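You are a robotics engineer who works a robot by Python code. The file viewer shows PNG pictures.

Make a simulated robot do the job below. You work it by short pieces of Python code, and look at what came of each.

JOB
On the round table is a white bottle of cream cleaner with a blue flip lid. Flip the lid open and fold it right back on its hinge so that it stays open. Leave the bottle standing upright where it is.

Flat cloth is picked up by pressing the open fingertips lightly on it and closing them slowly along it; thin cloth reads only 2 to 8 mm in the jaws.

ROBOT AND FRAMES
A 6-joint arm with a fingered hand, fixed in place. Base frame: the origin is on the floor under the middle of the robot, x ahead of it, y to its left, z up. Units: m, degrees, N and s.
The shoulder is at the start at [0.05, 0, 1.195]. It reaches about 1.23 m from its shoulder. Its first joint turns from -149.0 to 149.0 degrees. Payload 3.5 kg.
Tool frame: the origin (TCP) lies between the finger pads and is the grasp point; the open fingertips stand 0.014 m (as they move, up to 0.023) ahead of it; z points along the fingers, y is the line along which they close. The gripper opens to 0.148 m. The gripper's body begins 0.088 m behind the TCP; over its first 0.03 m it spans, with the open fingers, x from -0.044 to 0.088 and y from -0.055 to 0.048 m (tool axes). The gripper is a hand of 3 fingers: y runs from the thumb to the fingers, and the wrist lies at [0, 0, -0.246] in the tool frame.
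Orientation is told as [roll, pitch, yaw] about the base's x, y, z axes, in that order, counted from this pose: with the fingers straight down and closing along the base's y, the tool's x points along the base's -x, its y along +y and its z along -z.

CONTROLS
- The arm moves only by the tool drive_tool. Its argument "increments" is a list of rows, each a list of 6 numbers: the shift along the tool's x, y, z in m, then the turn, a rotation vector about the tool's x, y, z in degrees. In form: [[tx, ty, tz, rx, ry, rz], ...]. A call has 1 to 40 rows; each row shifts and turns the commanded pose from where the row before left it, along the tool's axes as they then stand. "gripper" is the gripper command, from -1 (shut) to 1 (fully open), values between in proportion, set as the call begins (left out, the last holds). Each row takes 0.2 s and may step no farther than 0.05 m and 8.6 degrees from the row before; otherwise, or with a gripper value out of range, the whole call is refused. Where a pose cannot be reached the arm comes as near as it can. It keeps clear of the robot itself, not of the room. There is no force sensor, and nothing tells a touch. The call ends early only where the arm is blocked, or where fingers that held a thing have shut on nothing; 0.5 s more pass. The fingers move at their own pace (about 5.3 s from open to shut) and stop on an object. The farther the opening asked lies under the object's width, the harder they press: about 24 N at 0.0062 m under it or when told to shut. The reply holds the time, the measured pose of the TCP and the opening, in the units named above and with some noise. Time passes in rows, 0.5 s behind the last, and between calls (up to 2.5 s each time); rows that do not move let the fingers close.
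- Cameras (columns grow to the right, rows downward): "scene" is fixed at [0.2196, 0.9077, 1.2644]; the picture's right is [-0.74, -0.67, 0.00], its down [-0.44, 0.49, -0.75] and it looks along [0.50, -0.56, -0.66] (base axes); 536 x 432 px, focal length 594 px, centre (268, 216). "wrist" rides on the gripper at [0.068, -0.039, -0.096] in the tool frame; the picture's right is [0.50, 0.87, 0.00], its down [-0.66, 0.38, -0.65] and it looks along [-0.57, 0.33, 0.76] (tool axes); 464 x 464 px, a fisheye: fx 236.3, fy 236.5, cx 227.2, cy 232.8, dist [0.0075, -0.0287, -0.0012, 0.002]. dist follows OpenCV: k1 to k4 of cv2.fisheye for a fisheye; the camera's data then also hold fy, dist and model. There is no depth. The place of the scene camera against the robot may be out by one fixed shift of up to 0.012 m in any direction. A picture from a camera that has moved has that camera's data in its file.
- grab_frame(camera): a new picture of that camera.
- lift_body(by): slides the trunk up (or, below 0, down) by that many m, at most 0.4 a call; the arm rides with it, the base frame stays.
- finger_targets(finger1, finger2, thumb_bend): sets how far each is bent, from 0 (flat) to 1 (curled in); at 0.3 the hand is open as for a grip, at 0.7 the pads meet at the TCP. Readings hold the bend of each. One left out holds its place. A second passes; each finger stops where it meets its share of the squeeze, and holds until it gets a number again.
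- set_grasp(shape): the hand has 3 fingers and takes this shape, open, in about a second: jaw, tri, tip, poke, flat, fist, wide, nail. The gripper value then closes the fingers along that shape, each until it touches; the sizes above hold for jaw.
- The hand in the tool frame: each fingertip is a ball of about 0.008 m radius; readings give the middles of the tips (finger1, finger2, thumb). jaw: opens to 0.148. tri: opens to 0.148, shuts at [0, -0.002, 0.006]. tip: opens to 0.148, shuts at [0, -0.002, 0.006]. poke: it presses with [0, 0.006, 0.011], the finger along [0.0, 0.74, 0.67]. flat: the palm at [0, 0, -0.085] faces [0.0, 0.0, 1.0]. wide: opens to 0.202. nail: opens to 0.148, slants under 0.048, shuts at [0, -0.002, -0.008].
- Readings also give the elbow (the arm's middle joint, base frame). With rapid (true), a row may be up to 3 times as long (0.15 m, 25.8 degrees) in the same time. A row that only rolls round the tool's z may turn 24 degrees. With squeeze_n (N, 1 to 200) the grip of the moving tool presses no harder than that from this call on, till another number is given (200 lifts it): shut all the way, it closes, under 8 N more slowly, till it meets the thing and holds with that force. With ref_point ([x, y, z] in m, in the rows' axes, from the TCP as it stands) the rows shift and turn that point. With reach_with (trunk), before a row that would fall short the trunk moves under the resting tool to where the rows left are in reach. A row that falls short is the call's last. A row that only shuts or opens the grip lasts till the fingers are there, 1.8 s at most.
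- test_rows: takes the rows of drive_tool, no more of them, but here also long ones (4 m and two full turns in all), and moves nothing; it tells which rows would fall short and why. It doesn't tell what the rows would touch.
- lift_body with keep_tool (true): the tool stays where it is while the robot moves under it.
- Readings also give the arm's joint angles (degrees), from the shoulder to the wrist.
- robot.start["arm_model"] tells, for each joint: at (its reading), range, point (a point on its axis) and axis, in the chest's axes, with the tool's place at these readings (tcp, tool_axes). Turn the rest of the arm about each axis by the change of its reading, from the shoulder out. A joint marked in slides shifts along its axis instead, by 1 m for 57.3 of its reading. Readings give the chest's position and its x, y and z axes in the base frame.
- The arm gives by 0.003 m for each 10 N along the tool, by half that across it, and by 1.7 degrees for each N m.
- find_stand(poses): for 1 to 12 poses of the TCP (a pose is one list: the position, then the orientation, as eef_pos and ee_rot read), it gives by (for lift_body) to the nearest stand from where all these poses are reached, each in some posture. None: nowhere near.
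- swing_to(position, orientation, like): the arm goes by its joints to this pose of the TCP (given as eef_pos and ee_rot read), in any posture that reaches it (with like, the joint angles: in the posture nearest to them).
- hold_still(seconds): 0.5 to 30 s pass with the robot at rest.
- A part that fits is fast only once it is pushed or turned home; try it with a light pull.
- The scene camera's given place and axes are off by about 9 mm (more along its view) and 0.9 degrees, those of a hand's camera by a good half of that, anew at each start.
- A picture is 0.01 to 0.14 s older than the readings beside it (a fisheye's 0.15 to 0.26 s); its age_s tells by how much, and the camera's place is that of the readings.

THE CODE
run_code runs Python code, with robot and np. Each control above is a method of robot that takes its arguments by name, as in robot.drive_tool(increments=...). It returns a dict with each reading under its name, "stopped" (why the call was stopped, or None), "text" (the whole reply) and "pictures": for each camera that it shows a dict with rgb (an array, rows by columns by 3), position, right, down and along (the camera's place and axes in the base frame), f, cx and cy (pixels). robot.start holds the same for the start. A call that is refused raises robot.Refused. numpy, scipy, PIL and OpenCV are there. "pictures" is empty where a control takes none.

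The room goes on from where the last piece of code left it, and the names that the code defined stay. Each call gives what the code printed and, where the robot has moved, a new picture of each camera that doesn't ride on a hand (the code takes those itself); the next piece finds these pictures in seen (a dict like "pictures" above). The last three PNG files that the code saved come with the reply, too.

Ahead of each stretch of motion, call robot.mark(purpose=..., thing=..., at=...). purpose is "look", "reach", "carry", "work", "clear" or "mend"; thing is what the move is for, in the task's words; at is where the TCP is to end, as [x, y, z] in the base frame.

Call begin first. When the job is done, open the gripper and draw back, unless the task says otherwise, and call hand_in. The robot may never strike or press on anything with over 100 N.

Request:
begin()

```text
The code runs in /workdir/runs/start0.
t: 0.0
eef_pos: [0.4074, 0.4914, 0.9491]
ee_rot: [-0.1, 0.1, 0.0]
width: 0.1479
shape: jaw
bend: [0.3, 0.3, 0.3]
fingertips: [[0.0702, 0.041, 0.0063], [-0.0708, 0.0409, 0.0063], [0.0007, -0.0821, 0.0061]]
joint angles: [-54.0, 0.0, 4.9, 4.7, 0.0, -90.0, -36.0]
elbow: [0.3469, 0.4115, 1.1966]
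trunk travel left (down, up): [-0.71, 0.26]
chest position: [0.0, -0.0006, 1.1952]
chest axes: [[1.0, 0.0, 0.0], [0.0, 1.0, -0.0001], [0.0, 0.0001, 1.0]]
at 0 s; pictures: scene
```

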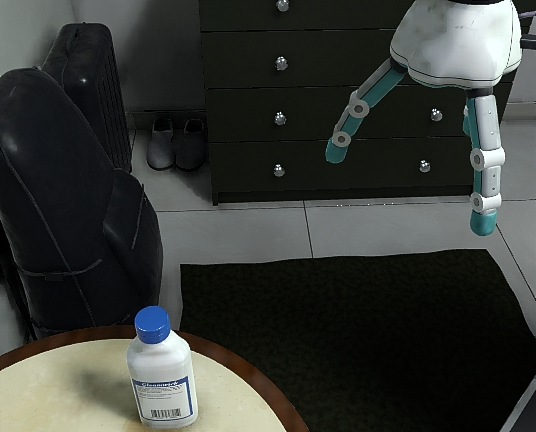

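```python
import numpy as np, cv2, json
from PIL import Image
s=robot.start
for k,v in s.items():
    if k!='pictures': print(k,':',v)
for k,p in s['pictures'].items():
    print(k,{a:b for a,b in p.items() if a!='rgb'})
r=robot.grab_frame(camera='wrist')
print(r.keys())
w=r['pictures']['wrist']
print({a:b for a,b in w.items() if a!='rgb'})
Image.fromarray(w['rgb']).resize((928,928),Image.LANCZOS).save('w0.png')
sc=s['pictures']['scene']
Image.fromarray(sc['rgb'][290:432,90:240]).resize((150*7,142*7),Image.BICUBIC).save('s0.png')
```

```text
stopped : None
text : t: 0.0
eef_pos: [0.4074, 0.4914, 0.9491]
ee_rot: [-0.1, 0.1, 0.0]
width: 0.1479
shape: jaw
bend: [0.3, 0.3, 0.3]
fingertips: [[0.0702, 0.041, 0.0063], [-0.0708, 0.0409, 0.0063], [0.0007, -0.0821, 0.0061]]
joint angles: [-54.0, 0.0, 4.9, 4.7, 0.0, -90.0, -36.0]
elbow: [0.3469, 0.4115, 1.1966]
trunk travel left (down, up): [-0.71, 0.26]
chest position: [0.0, -0.0006, 1.1952]
chest axes: [[1.0, 0.0, 0.0], [0.0, 1.0, -0.0001], [0.0, 0.0001, 1.0]]
t : 0.0
eef_pos : [0.4074, 0.4914, 0.9491]
ee_rot : [-0.1, 0.1, 0.0]
width : 0.1479
shape : jaw
bend : [0.3, 0.3, 0.3]
fingertips : [[0.0702, 0.041, 0.0063], [-0.0708, 0.0409, 0.0063], [0.0007, -0.0821, 0.0061]]
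joint angles : [-54.0, 0.0, 4.9, 4.7, 0.0, -90.0, -36.0]
elbow : [0.3469, 0.4115, 1.1966]
trunk travel left (down, up) : [-0.71, 0.26]
chest position : [0.0, -0.0006, 1.1952]
chest axes : [[1.0, 0.0, 0.0], [0.0, 1.0, -0.0001], [0.0, 0.0001, 1.0]]
arm_model : {'at': [-54.03, 0.0, 4.88, 4.68, -0.01, -90.0, -35.96], 'range': [[-147.0, 147.0], [0.0, 0.0], [0.0, 16.0], [0.0, 16.0], [-164.0, 164.0], [-115.0, 115.0], [-172.0, 172.0]], 'point': [[0.05, -0.0002, -0.1099], [0.05, -0.0002, 0.0001], [0.288, 0.3278, 0.0001], [0.3477, 0.41, 0.0001], [0.3477, 0.41, 0.0001], [0.4064, 0.491, 0.0001], [0.4064, 0.491, -0.0649]], 'axis': [[0.0, 0.0001, -1.0], [0.0, 0.0, 0.0], [0.5873, 0.8094, 0.0001], [0.5873, 0.8094, 0.0001], [0.5873, 0.8094, 0.0001], [0.8094, -0.5873, 0.0], [0.0001, 0.0001, -1.0]], 'slides': [False, False, True, True, False, False, False], 'tcp': [0.4064, 0.491, -0.2455], 'tool_axes': [[-1.0, 0.0001, -0.0001], [0.0001, 1.0, 0.0001], [0.0001, 0.0001, -1.0]]}
scene {'position': array([0.2196, 0.9077, 1.2644]), 'right': array([-0.7426, -0.6698,  0.    ]), 'down': array([-0.4421,  0.4902, -0.7512]), 'along': array([ 0.5031, -0.5578, -0.6601]), 'f': 593.5, 'cx': 268.0, 'cy': 216.0, 'age_s': 0.045}
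wrist {'position': array([0.3397, 0.4533, 1.0469]), 'right': array([-0.4993,  0.8664, -0.0011]), 'down': array([0.6545, 0.378 , 0.6548]), 'along': array([ 0.5677,  0.3262, -0.7558]), 'f': 236.3, 'cx': 227.2, 'cy': 232.8, 'fy': 236.5, 'dist': array([ 0.0075, -0.0287, -0.0012,  0.002 ]), 'model': 'fisheye', 'age_s': 0.205}
dict_keys(['stopped', 'text', 'taken', 'pictures'])
{'position': array([0.3397, 0.4533, 1.0469]), 'right': array([-0.4993,  0.8664, -0.0011]), 'down': array([0.6545, 0.378 , 0.6548]), 'along': array([ 0.5677,  0.3262, -0.7558]), 'f': 236.3, 'cx': 227.2, 'cy': 232.8, 'fy': 236.5, 'dist': array([ 0.0075, -0.0287, -0.0012,  0.002 ]), 'model': 'fisheye', 'age_s': 0.205}
at 0 s; pictures: w0.png, s0.png
```

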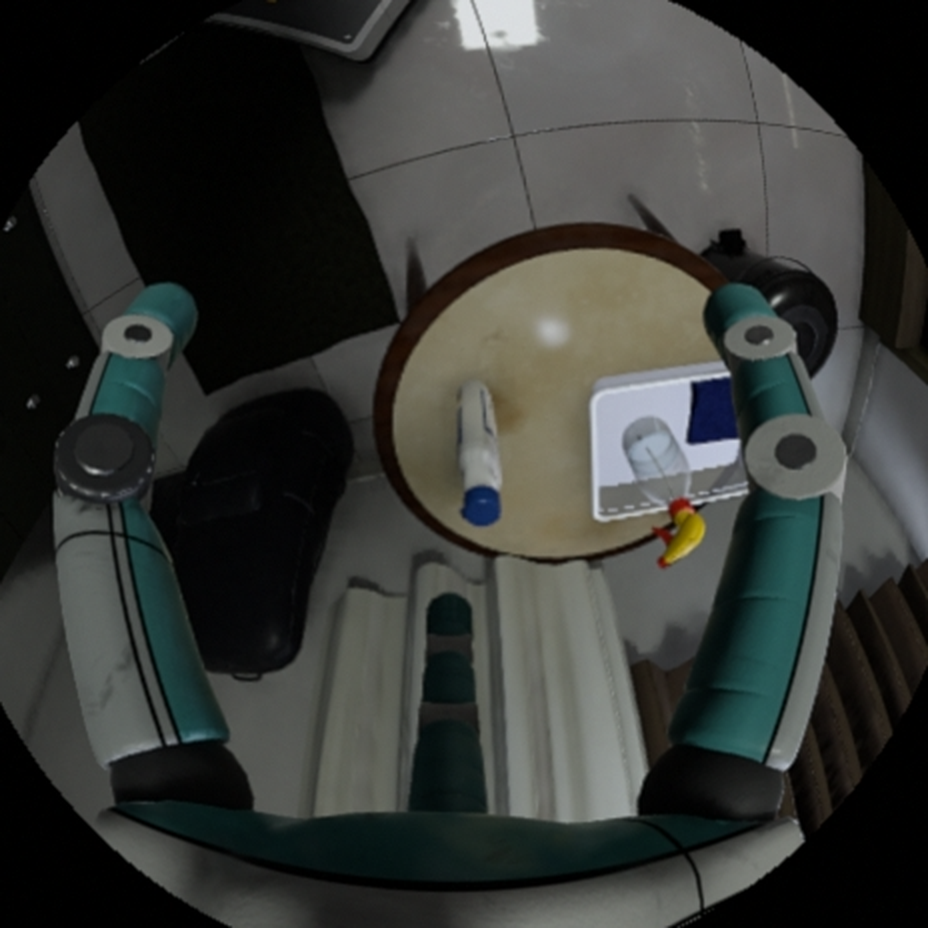

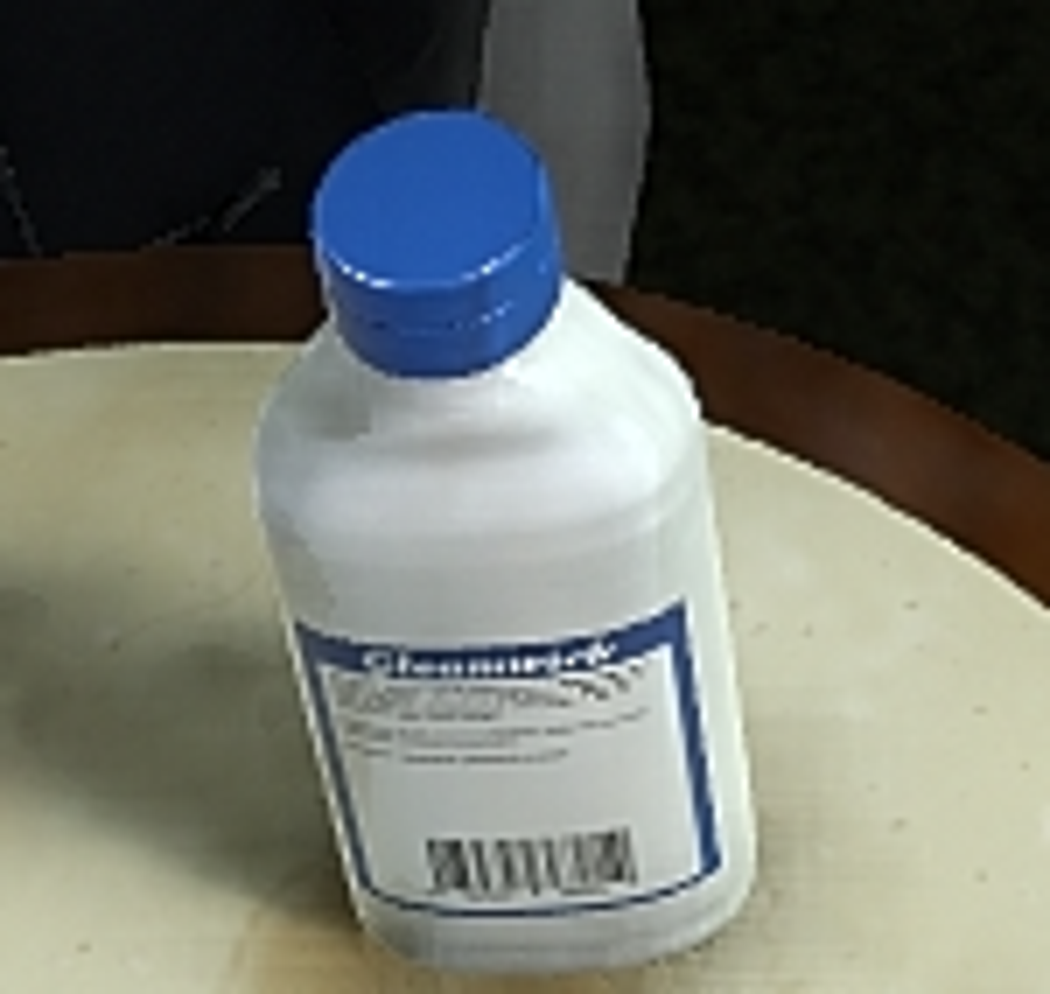

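```python
def ray(p,u,v):
    if p.get('model')=='fisheye':
        K=np.array([[p['f'],0,p['cx']],[0,p['fy'],p['cy']],[0,0,1]])
        xy=cv2.fisheye.undistortPoints(np.array([[[u,v]]],float),K,np.array(p['dist'],float).reshape(4,1))[0,0]
    else:
        xy=[(u-p['cx'])/p['f'],(v-p['cy'])/p['f']]
    d=xy[0]*np.array(p['right'])+xy[1]*np.array(p['down'])+np.array(p['along'])
    return np.array(p['position']),d/np.linalg.norm(d)
def proj(p,X):
    X=np.atleast_2d(X)-np.array(p['position'])
    c=np.stack([X@p['right'],X@p['down'],X@p['along']],1)
    if p.get('model')=='fisheye':
        r=np.hypot(c[:,0],c[:,1]); th=np.arctan2(r,c[:,2]); k=p['dist']
        td=th*(1+k[0]*th**2+k[1]*th**4+k[2]*th**6+k[3]*th**8)
        return np.stack([p['cx']+p['f']*td*c[:,0]/r,p['cy']+p['fy']*td*c[:,1]/r],1)
    return np.stack([p['cx']+p['f']*c[:,0]/c[:,2],p['cy']+p['f']*c[:,1]/c[:,2]],1)
def tri(rays):
    A=np.zeros((3,3));b=np.zeros(3)
    for o,d in rays:
        M=np.eye(3)-np.outer(d,d);A+=M;b+=M@o
    X=np.linalg.solve(A,b)
    return X,[np.linalg.norm(np.cross(X-o,d)) for o,d in rays]
def atz(p,u,v,z):
    o,d=ray(p,u,v);return o+d*(z-o[2])/d[2]
def crop(p,x0,y0,x1,y1,k,name,gain=1):
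    a=np.clip(p['rgb'][y0:y1,x0:x1].astype(float)*gain,0,255).astype(np.uint8)
    Image.fromarray(a).resize(((x1-x0)*k,(y1-y0)*k),Image.BICUBIC).save(name)
def avg(cam,n=8):
    ps=[robot.grab_frame(camera=cam)['pictures'][cam] for i in range(n)]
    p=dict(ps[0]);p['rgb']=np.mean([q['rgb'].astype(float) for q in ps],0)
    for k in ['position','right','down','along']: p[k]=np.mean([q[k] for q in ps],0)
    return p
w0=avg('wrist');s0=avg('scene')
crop(w0,200,180,290,280,10,'w0.png',1.5)
crop(s0,125,295,185,355,16,'s0.png',1.2)
print(tri([ray(s0,90+432/7-.5,290+198/7-.5),ray(w0,241,254.5)]))
print(tri([ray(s0,90+560/7-.5,290+890/7-.5),ray(w0,237,204)]))
```

```text
(array([0.63701998, 0.6600797 , 0.69608476]), [np.float64(0.0035493988974747395), np.float64(0.0035493988974750297)])
(array([0.64107285, 0.66508417, 0.48248591]), [np.float64(0.012008688126108369), np.float64(0.01200868812610833)])
at 0 s; pictures: w0.png, s0.png
```

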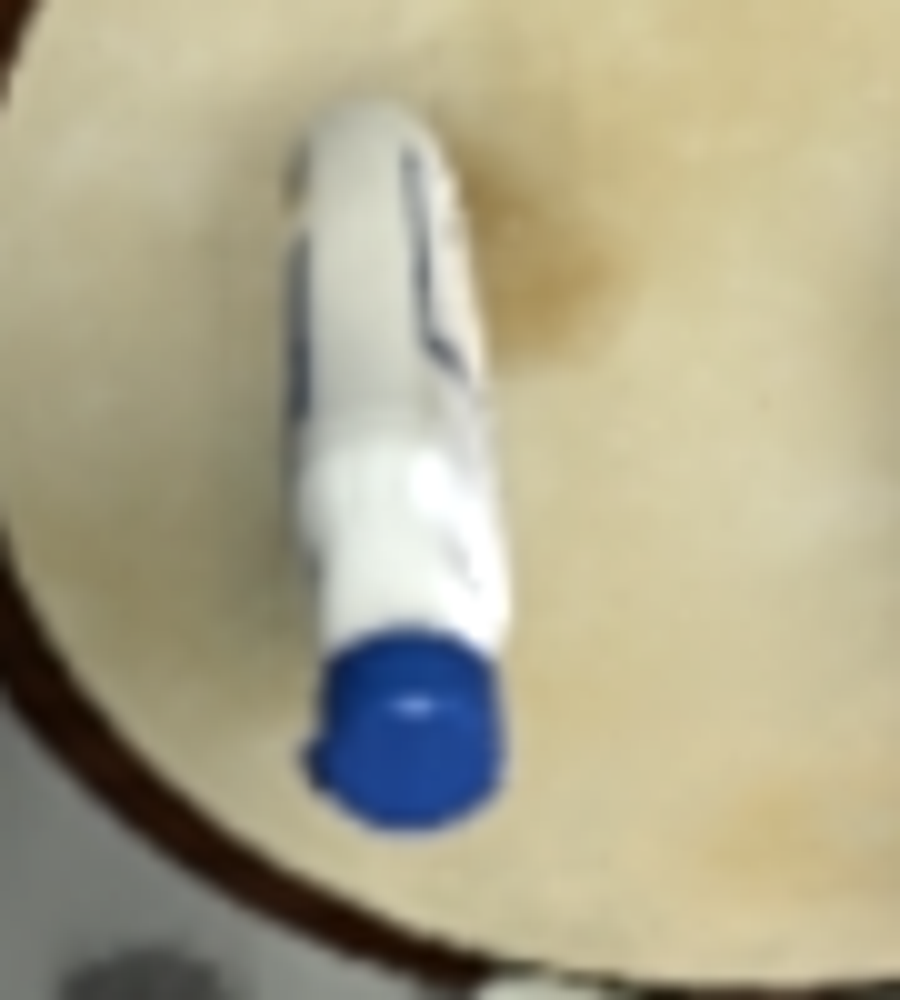

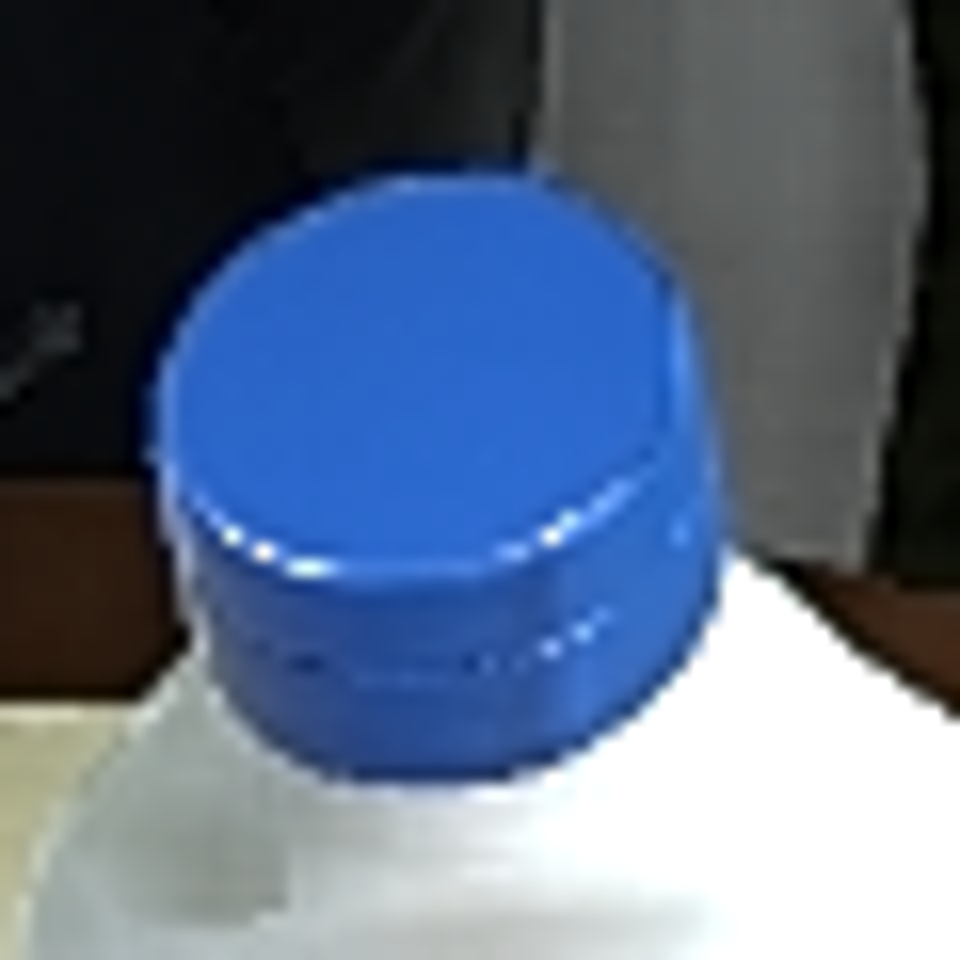

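```python
from scipy.spatial.transform import Rotation as Rot, Slerp
R0=np.diag([-1.,1,-1])
def rpy2R(r): return Rot.from_euler('xyz',r,degrees=True).as_matrix()@R0
def R2rpy(R): return Rot.from_matrix(R@R0.T).as_euler('xyz',degrees=True)
s0=avg('scene',24)
a=s0['rgb'][298:350,128:178]
g=a[...,2]*0.5+a[...,1]*0.5
g=np.clip((g-70)/(160-70),0,1)*255
Image.fromarray(g.astype(np.uint8)).resize((1000,1040),Image.BICUBIC).save('s0.png')
for nm,(u,v,z) in dict(spray_base=(325,222,0.49),spray_top=(343,268,0.72),tray1=(296,191,0.54),tray2=(297,259,0.54),cap=(241,254.5,0.696),nub=(230.5,256,0.69),capR=(249.8,254,0.696),capL=(231.7,254,0.696)).items():
    print(nm,atz(w0,u,v,z).round(4))
def rows_between(p0,Ra,poses):
    rows=[];p=np.array(p0,float);R=Ra
    for q,Q in poses:
        rows.append(list(R.T@(np.array(q)-p))+list(np.degrees(Rot.from_matrix(R.T@Q).as_rotvec())))
        p=np.array(q);R=Q
    return [[float(x) for x in r] for r in rows]
def line(p0,Ra,p1,Rb,n,ease=True):
    sl=Slerp([0,1],Rot.from_matrix([Ra,Rb]));out=[]
    for i in range(1,n+1):
        t=i/n
        if ease: t=0.5-0.5*np.cos(np.pi*t)
        out.append((np.array(p0)*(1-t)+np.array(p1)*t,sl(min(t,1)).as_matrix()))
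    return out
p0=np.array(s['eef_pos']);Ra=rpy2R(s['ee_rot'])
rows=rows_between(p0,Ra,line(p0,Ra,[0.637,0.66,0.77],rpy2R([0,0,35]),14))
print(robot.test_rows(increments=rows)['text'])
print(robot.find_stand(poses=[[0.637,0.66,0.77,0,0,35],[0.637,0.66,0.69,0,0,35],[0.637,0.66,0.69,-30,0,35]])['text'])
```

```text
spray_base [0.5634 0.9399 0.49  ]
spray_top [0.5441 0.8832 0.72  ]
tray1 [0.511  0.7535 0.54  ]
tray2 [0.7045 0.9252 0.54  ]
cap [0.6417 0.6611 0.696 ]
nub [0.6624 0.6472 0.69  ]
capR [0.6311 0.6767 0.696 ]
capL [0.6503 0.643  0.696 ]
would fall short: row 2, 3, 4, 5, 6, 7, 8, 9, 10, 11, 12, 13 (row 2: the arm can't take that pose from this posture; short by 0.013 m and 1.0 degrees; no clear posture reaches the last pose from here; with reach_with the robot looks for a place from which the rows are in reach)
fingertips at the last pose, as now bent (base frame): [[0.555, 0.653, 0.765], [0.671, 0.734, 0.765], [0.683, 0.593, 0.765]]
by: None
at 0 s; pictures: scene, s0.png
```

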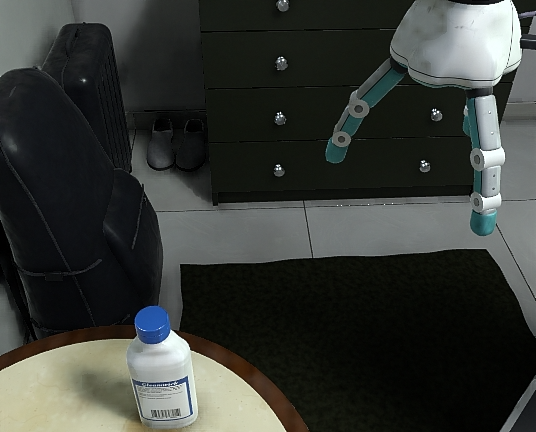

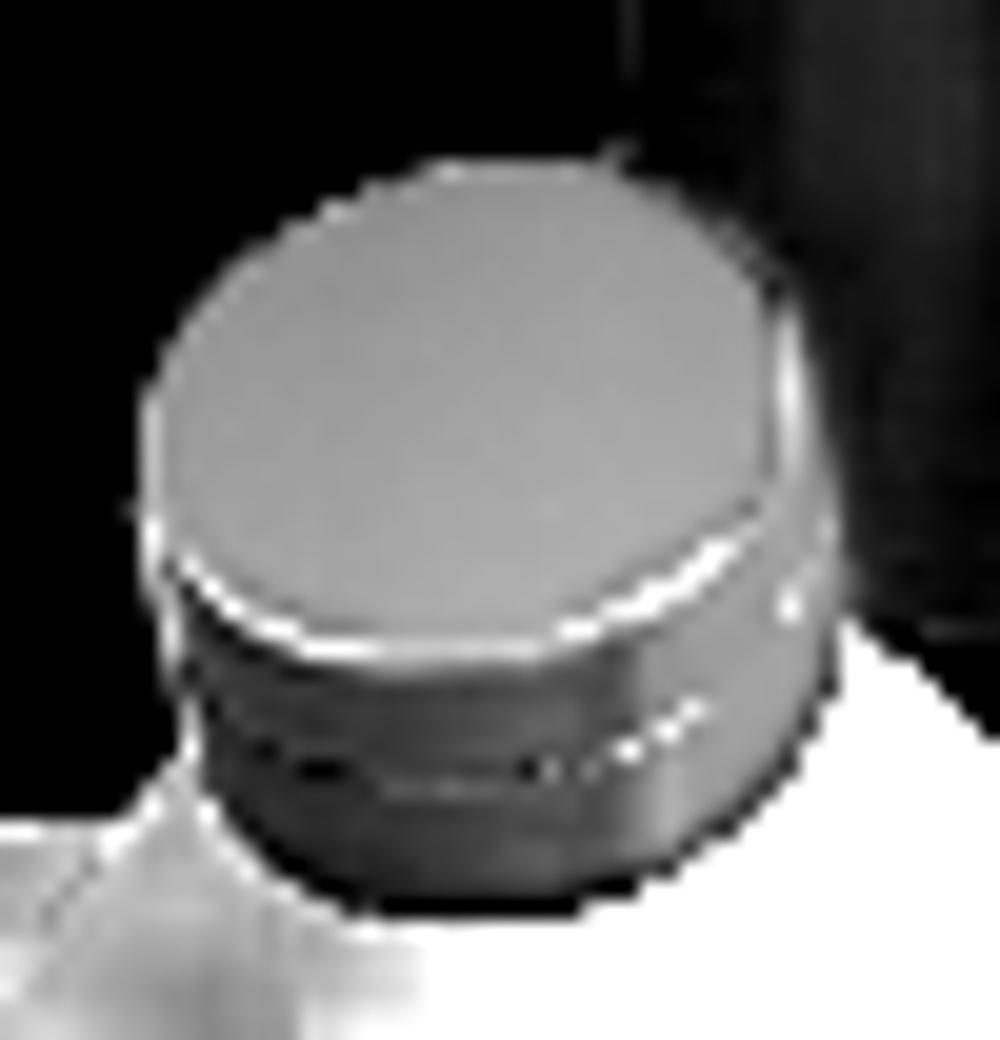

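```python
for rows in [[[0,0,0.002,0,0,0]]*10,[[0,0,0.01,0,0,0]]*10,[[0,0,-0.01,0,0,0]]*10,[[-0.023,0.017,0,0,0,0]]*10,[[-0.03,0.02,0,0,0,0]]*12,[[0,0,0,3,0,0]]*15,[[0,0,0,0,3,0]]*15]:
    print(rows[0],robot.test_rows(increments=rows)['text'])
for P in [[0.637,0.66,0.77,0,0,35],[0.637,0.66,0.69,0,0,35],[0.637,0.66,0.69,-30,0,35]]:
    print(P,robot.find_stand(poses=[P])['text'])
print(robot.find_stand(poses=[[0.637,0.66,0.77,0,0,35],[0.637,0.66,0.75,0,0,35]])['text'])
print([m for m in dir(robot) if not m.startswith('_')])
```

```text
[0, 0, 0.002, 0, 0, 0] would fall short: row 2, 4, 6, 8, 10 (row 2: the arm can't take that pose from this posture; short by 0.004 m and 0.0 degrees; no clear posture reaches the last pose from here; with reach_with the robot looks for a place from which the rows are in reach)
fingertips at the last pose, as now bent (base frame): [[0.335, 0.532, 0.923], [0.477, 0.532, 0.923], [0.406, 0.409, 0.923]]
[0, 0, 0.01, 0, 0, 0] would fall short: row 1, 2, 3, 4, 5, 6, 7, 8, 9, 10 (row 1: the arm can't take that pose from this posture; short by 0.01 m and 0.0 degrees; the last pose is in reach with the trunk moved by -0.1 m; with reach_with the robot looks for a place from which the rows are in reach)
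fingertips at the last pose, as now bent (base frame): [[0.335, 0.532, 0.843], [0.477, 0.532, 0.843], [0.406, 0.409, 0.843]]
[0, 0, -0.01, 0, 0, 0] would fall short: row 1, 2, 3, 4, 5, 6, 7, 8, 9, 10 (row 1: the arm can't take that pose from this posture; short by 0.01 m and 0.0 degrees; the last pose is in reach with the trunk moved by 0.1 m; with reach_with the robot looks for a place from which the rows are in reach)
fingertips at the last pose, as now bent (base frame): [[0.335, 0.532, 1.043], [0.477, 0.532, 1.043], [0.406, 0.409, 1.043]]
[-0.023, 0.017, 0, 0, 0, 0] every row is in reach
fingertips at the last pose, as now bent (base frame): [[0.565, 0.702, 0.943], [0.707, 0.702, 0.943], [0.636, 0.579, 0.943]]
[-0.03, 0.02, 0, 0, 0, 0] would fall short: row 12 (row 12: joint 2, 3 at its end (1 is at the shoulder); short by 0.031 m and 0.0 degrees; no clear posture reaches the last pose from here; with reach_with the robot looks for a place from which the rows are in reach)
fingertips at the last pose, as now bent (base frame): [[0.695, 0.772, 0.943], [0.837, 0.772, 0.943], [0.766, 0.649, 0.943]]
[0, 0, 0, 3, 0, 0] would fall short: row 5, 7 (row 5: the arm can't take that pose from this posture; short by 0.002 m and 3.0 degrees; no clear posture reaches the last pose from here; with reach_with the robot looks for a place from which the rows are in reach)
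fingertips at the last pose, as now bent (base frame): [[0.335, 0.516, 0.916], [0.477, 0.516, 0.916], [0.406, 0.429, 1.003]]
[0, 0, 0, 0, 3, 0] would fall short: row 5, 7 (row 5: the arm can't take that pose from this posture; short by 0.002 m and 3.0 degrees; no clear posture reaches the last pose from here; with reach_with the robot looks for a place from which the rows are in reach)
fingertips at the last pose, as now bent (base frame): [[0.352, 0.532, 0.995], [0.452, 0.532, 0.895], [0.402, 0.409, 0.945]]
[0.637, 0.66, 0.77, 0, 0, 35] by: None
[0.637, 0.66, 0.69, 0, 0, 35] by: None
[0.637, 0.66, 0.69, -30, 0, 35] by: None
by: None
['Refused', 'start']
at 0 s; pictures: scene
```

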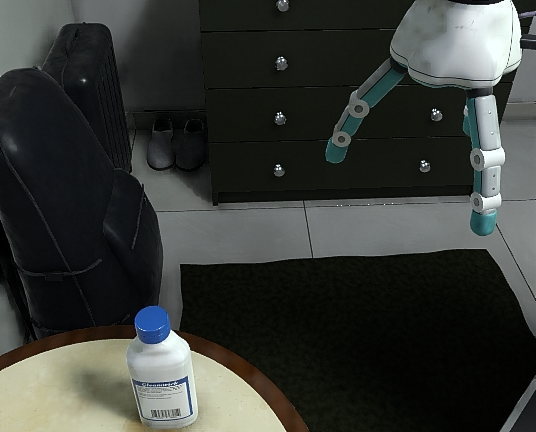

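```python
def show(r):
    print({k:r[k] for k in ['stopped','t','eef_pos','ee_rot','width','bend','fingertips','joint angles','chest position'] if k in r})
p1=np.array([0.640,0.659,0.775]);Rb=rpy2R([0,0,42])
n=16;poses=[]
sl=Slerp([0,1],Rot.from_matrix([Ra,Rb]))
ss=lambda t:0.5-0.5*np.cos(np.pi*np.clip(t,0,1))
for i in range(1,n+1):
    a=ss(i/11);b=ss((i-7)/9)
    q=p0+(p1-p0)*np.array([a,a,b]);poses.append((q,sl(a).as_matrix()))
rows=rows_between(p0,Ra,poses)
print(np.linalg.norm(np.array(rows)[:,:3],axis=1).max())
robot.mark(purpose='reach',thing='blue flip lid of the cream cleaner bottle',at=p1.tolist())
r=robot.drive_tool(increments=rows)
print(r['text'])
```

```text
0.04080057950771625
t: 2.0
eef_pos: [0.5814, 0.6166, 0.9484]
ee_rot: [0.3, -0.2, 31.6]
width: 0.1479
shape: jaw
bend: [0.3, 0.3, 0.3]
fingertips: [[0.0702, 0.041, 0.0063], [-0.0708, 0.0409, 0.0063], [0.0007, -0.0821, 0.0061]]
joint angles: [-49.2, 0.0, 10.8, 10.6, 0.1, -89.8, -72.3]
elbow: [0.515, 0.5402, 1.1955]
out of reach, approached as far as the arm can: row 8 (row 8: the arm can't take that pose from this posture; short by 0.022 m and 3.0 degrees)
joints allow a turn about the tool's z of: [240.0, -100.0]
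trunk travel left (down, up): [-0.71, 0.26]
chest position: [-0.0001, -0.0006, 1.1952]
chest axes: [[1.0, 0.0, 0.0001], [0.0, 1.0, -0.0001], [-0.0001, 0.0001, 1.0]]
at 2 s; pictures: scene
```

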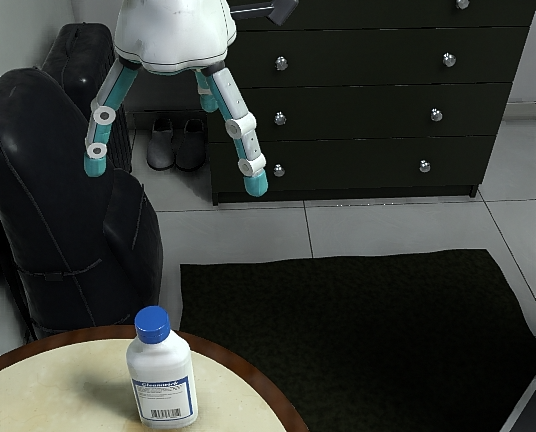

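```python
w1=avg('wrist');s1=avg('scene')
c=proj(w1,[0.639,0.66,0.696])[0];print(c)
u,v=c.astype(int)
crop(w1,u-45,v-65,u+45,v+35,10,'w1.png',1.5)
crop(w1,0,0,464,464,2,'w1f.png',1.3)
for rows in [[[0,0,0.001,0,0,0]]*20,[[0,0,0.0005,0,0,0]]*30,[[0,0,0.003,0,0,0]]*10,[[0,0,0.03,0,0,0]]*3,[[0,0,0,1,0,0]]*40,[[0,0,0,-3,0,0]]*30,[[0,0,0,6,0,0]]*10,[[0,0,0,30,0,0]]]:
    print(rows[0],robot.test_rows(increments=rows)['text'])
```

```text
[207.91776407 154.69203422]
[0, 0, 0.001, 0, 0, 0] would fall short: row 3, 6 (row 3: the arm can't take that pose from this posture; short by 0.003 m and 0.0 degrees; no clear posture reaches the last pose from here; with reach_with the robot looks for a place from which the rows are in reach)
fingertips at the last pose, as now bent (base frame): [[0.499, 0.614, 0.923], [0.62, 0.689, 0.923], [0.624, 0.547, 0.923]]
[0, 0, 0.0005, 0, 0, 0] would fall short: row 5 (row 5: the arm can't take that pose from this posture; short by 0.003 m and 0.0 degrees; no clear posture reaches the last pose from here; with reach_with the robot looks for a place from which the rows are in reach)
fingertips at the last pose, as now bent (base frame): [[0.499, 0.614, 0.928], [0.62, 0.689, 0.928], [0.624, 0.547, 0.928]]
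[0, 0, 0.003, 0, 0, 0] would fall short: row 2, 3, 4, 5, 6, 9 (row 2: the arm can't take that pose from this posture; short by 0.003 m and 0.0 degrees; no clear posture reaches the last pose from here; with reach_with the robot looks for a place from which the rows are in reach)
fingertips at the last pose, as now bent (base frame): [[0.499, 0.614, 0.913], [0.62, 0.689, 0.913], [0.624, 0.547, 0.913]]
[0, 0, 0.03, 0, 0, 0] would fall short: row 1, 2, 3 (row 1: the arm can't take that pose from this posture; short by 0.03 m and 0.0 degrees; no clear posture reaches the last pose from here; with reach_with the robot looks for a place from which the rows are in reach)
fingertips at the last pose, as now bent (base frame): [[0.499, 0.614, 0.853], [0.62, 0.689, 0.853], [0.624, 0.547, 0.853]]
[0, 0, 0, 1, 0, 0] every row is in reach
fingertips at the last pose, as now bent (base frame): [[0.506, 0.603, 0.918], [0.627, 0.677, 0.918], [0.616, 0.56, 0.997]]
[0, 0, 0, -3, 0, 0] would fall short: row 3, 5, 7 (row 3: the arm can't take that pose from this posture; short by 0.002 m and 3.0 degrees; no clear posture reaches the last pose from here; with reach_with the robot looks for a place from which the rows are in reach)
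fingertips at the last pose, as now bent (base frame): [[0.517, 0.584, 0.99], [0.638, 0.659, 0.99], [0.578, 0.622, 0.867]]
[0, 0, 0, 6, 0, 0] would fall short: row 2, 3, 4, 5, 6, 7, 8, 9, 10 (row 2: the arm can't take that pose from this posture; short by 0.001 m and 6.0 degrees; no clear posture reaches the last pose from here; with reach_with the robot looks for a place from which the rows are in reach)
fingertips at the last pose, as now bent (base frame): [[0.513, 0.592, 0.91], [0.634, 0.667, 0.91], [0.605, 0.577, 1.017]]
[0, 0, 0, 30, 0, 0] would fall short: row 1 (row 1: the arm can't take that pose from this posture; short by 0.002 m and 23.0 degrees; no clear posture reaches the last pose from here; it does with the tool turned by [26.0, 16.0, 0.0] degrees about the base axes; with reach_with the robot looks for a place from which the rows are in reach)
fingertips at the last pose, as now bent (base frame): [[0.504, 0.607, 0.923], [0.625, 0.681, 0.923], [0.62, 0.553, 0.984]]
at 2 s; pictures: scene, w1.png, w1f.png
```

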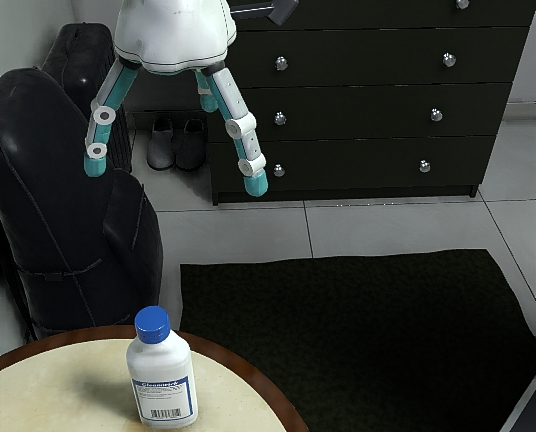

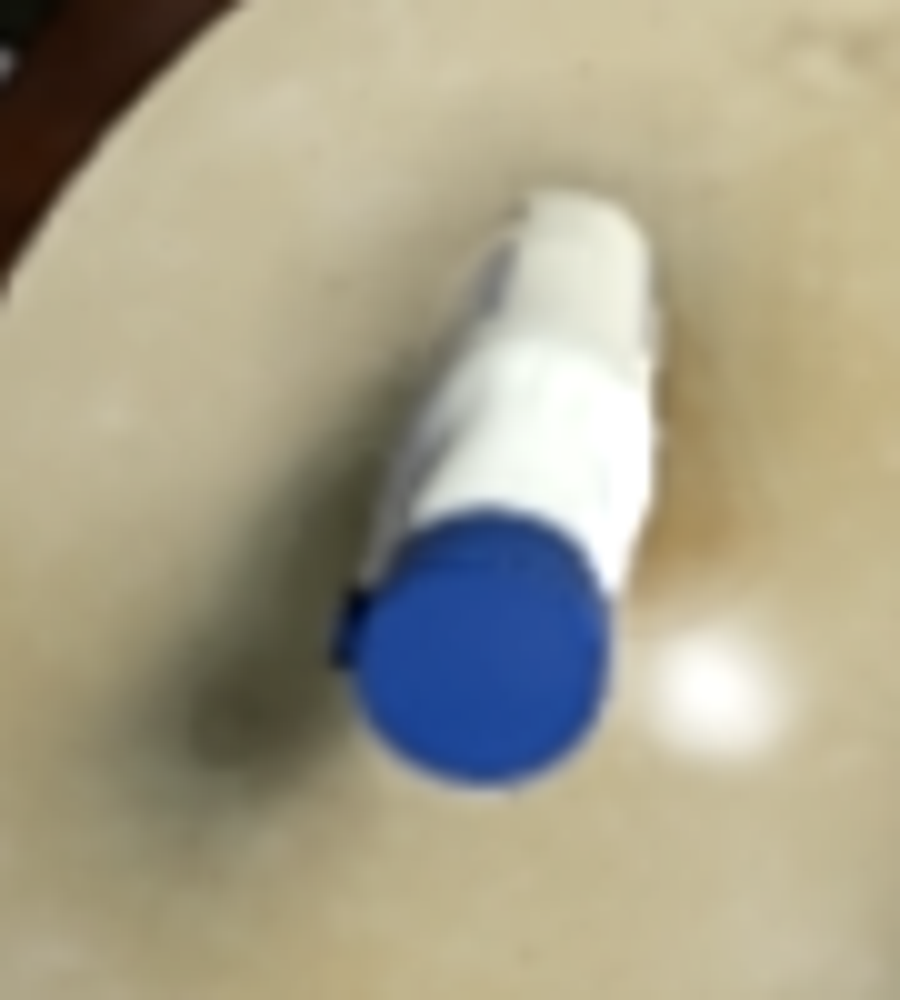

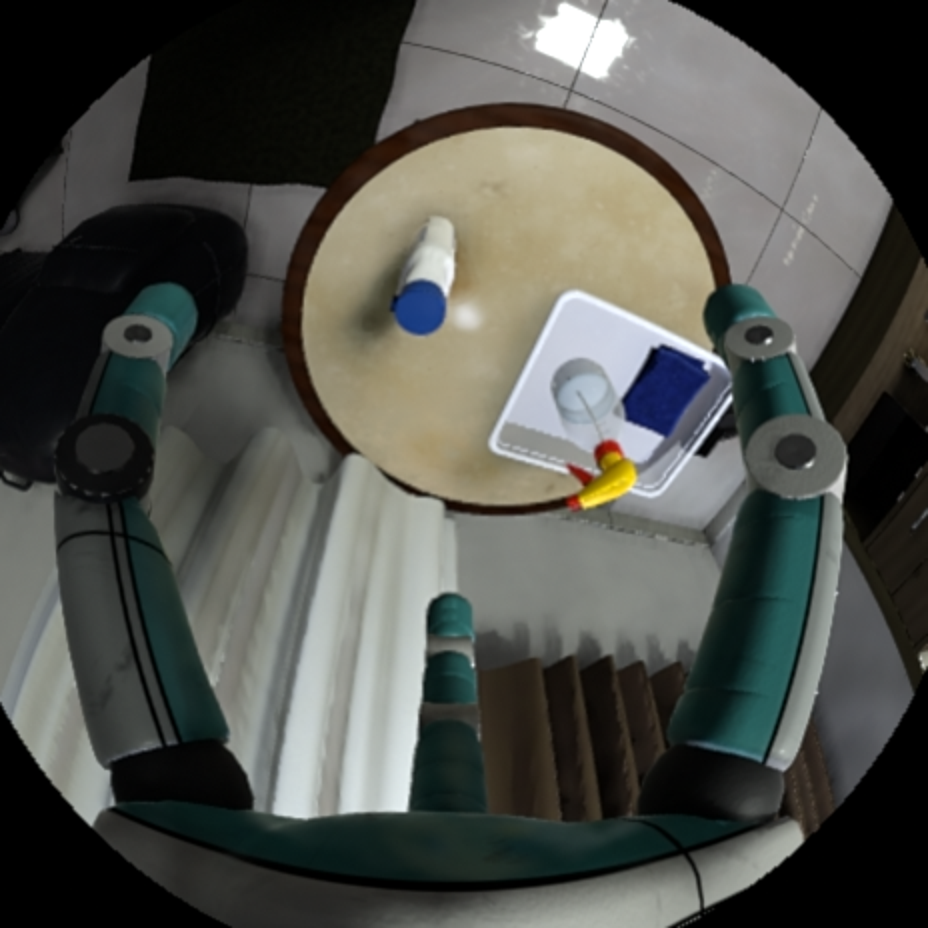

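```python
c1=(u-45+48.1-.5,v-65+67.0-.5)
X,e=tri([ray(w1,*c1),ray(w0,240.5,255.5)]);print(X,e)
print(tri([ray(w1,*c1),ray(s0,125+420/16-.5,295+375/16-.5)]))
print('spray',tri([ray(w1,309,239),ray(w0,345,264)]), tri([ray(w1,287,251),ray(w0,332,281)]))
if X[2]<0.71:
    robot.mark(purpose='reach',thing='blue flip lid of the cream cleaner bottle',at=[0.581,0.617,0.753])
    r=robot.lift_body(by=-0.195);print(r['text'])
    w2=avg('wrist');s2=avg('scene')
    c=proj(w2,[0.639,0.66,0.696])[0];print(c)
    u,v=c.astype(int)
    crop(w2,u-50,v-60,u+50,v+40,10,'w2.png',1.6)
    crop(w2,0,0,464,464,2,'w2f.png',1.3)
```

```text
[0.63522515 0.65732101 0.70663381] [np.float64(0.0018418024391799715), np.float64(0.0018418024391800246)]
(array([0.63607381, 0.66186127, 0.6945141 ]), [np.float64(0.001920552928828286), np.float64(0.0019205529288280924)])
spray (array([0.54812799, 0.91498164, 0.69300518]), [np.float64(0.0024324444300990924), np.float64(0.002432444430098987)]) (array([0.59904118, 0.90875172, 0.71115033]), [np.float64(0.0004137741096576066), np.float64(0.00041377410965787935)])
t: 4.6
eef_pos: [0.5821, 0.6174, 0.7527]
ee_rot: [0.1, -0.2, 31.4]
width: 0.1479
shape: jaw
bend: [0.3, 0.3, 0.3]
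fingertips: [[0.0702, 0.041, 0.0063], [-0.0708, 0.0409, 0.0063], [0.0007, -0.0821, 0.0061]]
joint angles: [-49.3, 0.0, 10.8, 10.6, 0.0, -89.7, -72.2]
elbow: [0.5129, 0.5433, 1.0013]
trunk travel left (down, up): [-0.515, 0.455]
chest position: [0.0007, -0.0003, 0.9986]
chest axes: [[1.0, 0.0, -0.0001], [0.0, 1.0, -0.0002], [0.0001, 0.0002, 1.0]]
[195.37121606 239.09119038]
at 5 s; pictures: scene, w2.png, w2f.png
```

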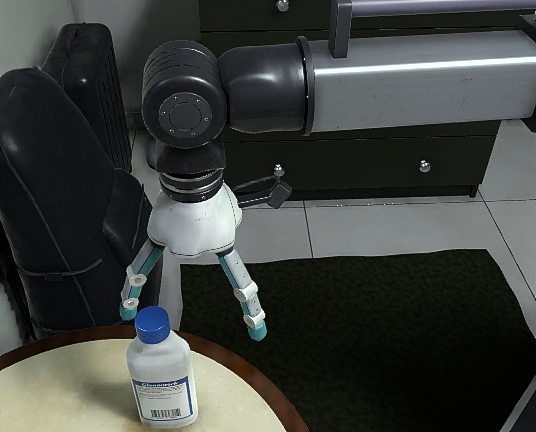

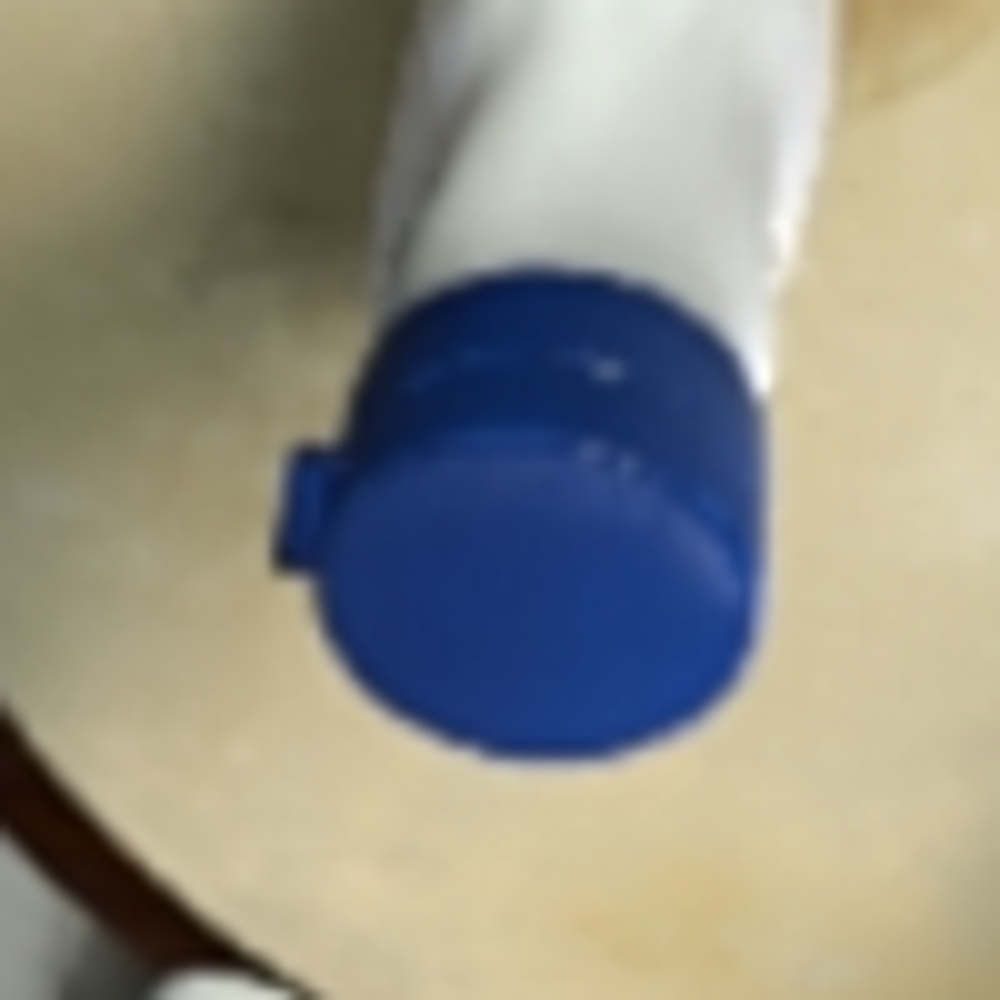

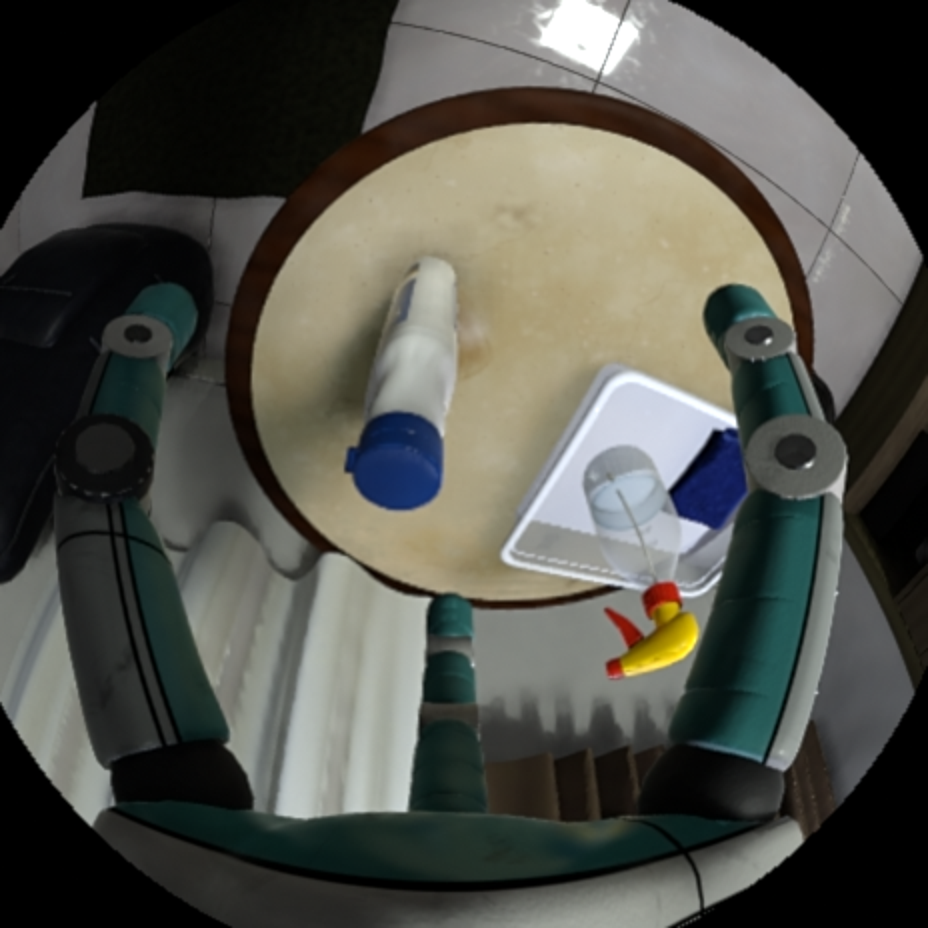

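```python
w2=avg('wrist',30);s2=avg('scene',30)
from scipy.optimize import least_squares
from scipy.spatial import ConvexHull
def contour(p,X,half,K=8):
    c=proj(p,X)[0].astype(int);x0,y0=c-half
    a=p['rgb'][y0:y0+2*half,x0:x0+2*half].astype(np.float32)
    a=cv2.resize(a,None,fx=K,fy=K,interpolation=cv2.INTER_CUBIC)
    if p.get('model')=='fisheye':
        m=(a[...,0]<62)&(a[...,2]>a[...,0]-2)
    else:
        m=(a[...,2]-a[...,0]>55)
    m=m.astype(np.uint8)
    cs,_=cv2.findContours(m,cv2.RETR_EXTERNAL,cv2.CHAIN_APPROX_NONE)
    c=max(cs,key=cv2.contourArea)[:,0,:].astype(float)
    return ((c+.5)/K-.5+[x0,y0])[::6]
th=np.linspace(0,2*np.pi,120,endpoint=False)
def circ(x,y,z,r): return np.stack([x+r*np.cos(th),y+r*np.sin(th),z+0*th],1)
def sd_hull(P,pts):
    E=ConvexHull(P).equations
    return (pts@E[:,:2].T+E[:,2]).max(1)
C0=[0.637,0.659,0.69]
views=[(w0,contour(w0,C0,20)),(w1,contour(w1,C0,25)),(w2,contour(w2,C0,40))]
def res(q):
    x,y,z,r,h=q
    P=np.vstack([circ(x,y,z,r-0.001),circ(x,y,z-0.001,r),circ(x,y,z-h,r)])
    return np.concatenate([sd_hull(proj(p,P),c) for p,c in views])
f=least_squares(res,[0.637,0.659,0.696,0.02,0.02],loss='cauchy',f_scale=0.5,x_scale=0.001);print(f.x,np.median(abs(f.fun)))
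def overlay(p,X,half,K,curves,name,gain=1.6,lo=0):
    c=proj(p,X)[0].astype(int);x0,y0=c-half
    a=np.clip((p['rgb'][y0:y0+2*half,x0:x0+2*half].astype(np.float32)-lo)*gain,0,255)
    a=np.clip(cv2.resize(a,None,fx=K,fy=K,interpolation=cv2.INTER_CUBIC),0,255).astype(np.uint8).copy()
    for P in curves:
        for q in proj(p,P):
            cv2.circle(a,tuple(int(t) for t in ((q-[x0,y0]+.5)*K)),2,(255,60,0),-1)
    Image.fromarray(a).save(name)
x,y,z,rr,h=f.x
overlay(w2,C0,36,14,[circ(x,y,z,rr),circ(x,y,z-h,rr)],'a.png',2.2)
overlay(w2,C0,36,14,[],'b.png',3.5,15)
cs=contour(s2,C0,30)
def res2(q):
    P=np.vstack([circ(x,y,z,rr-0.001),circ(x,y,z-0.001,rr),circ(x,y,z-h,rr)])
    return sd_hull(proj(s2,P)+q,cs)
g=least_squares(res2,[0,0]);print(g.x)
s2c=dict(s2);s2c['cx']+=g.x[0];s2c['cy']+=g.x[1]
overlay(s2c,C0,28,18,[circ(x,y,z,rr),circ(x,y,z-h,rr)],'c.png',1.3)
```

```text
[0.63882784 0.66285678 0.6940164  0.0203455  0.02544274] 0.3823918808429596
[ 2.17399267 -0.81719188]
at 5 s; pictures: a.png, b.png, c.png
```

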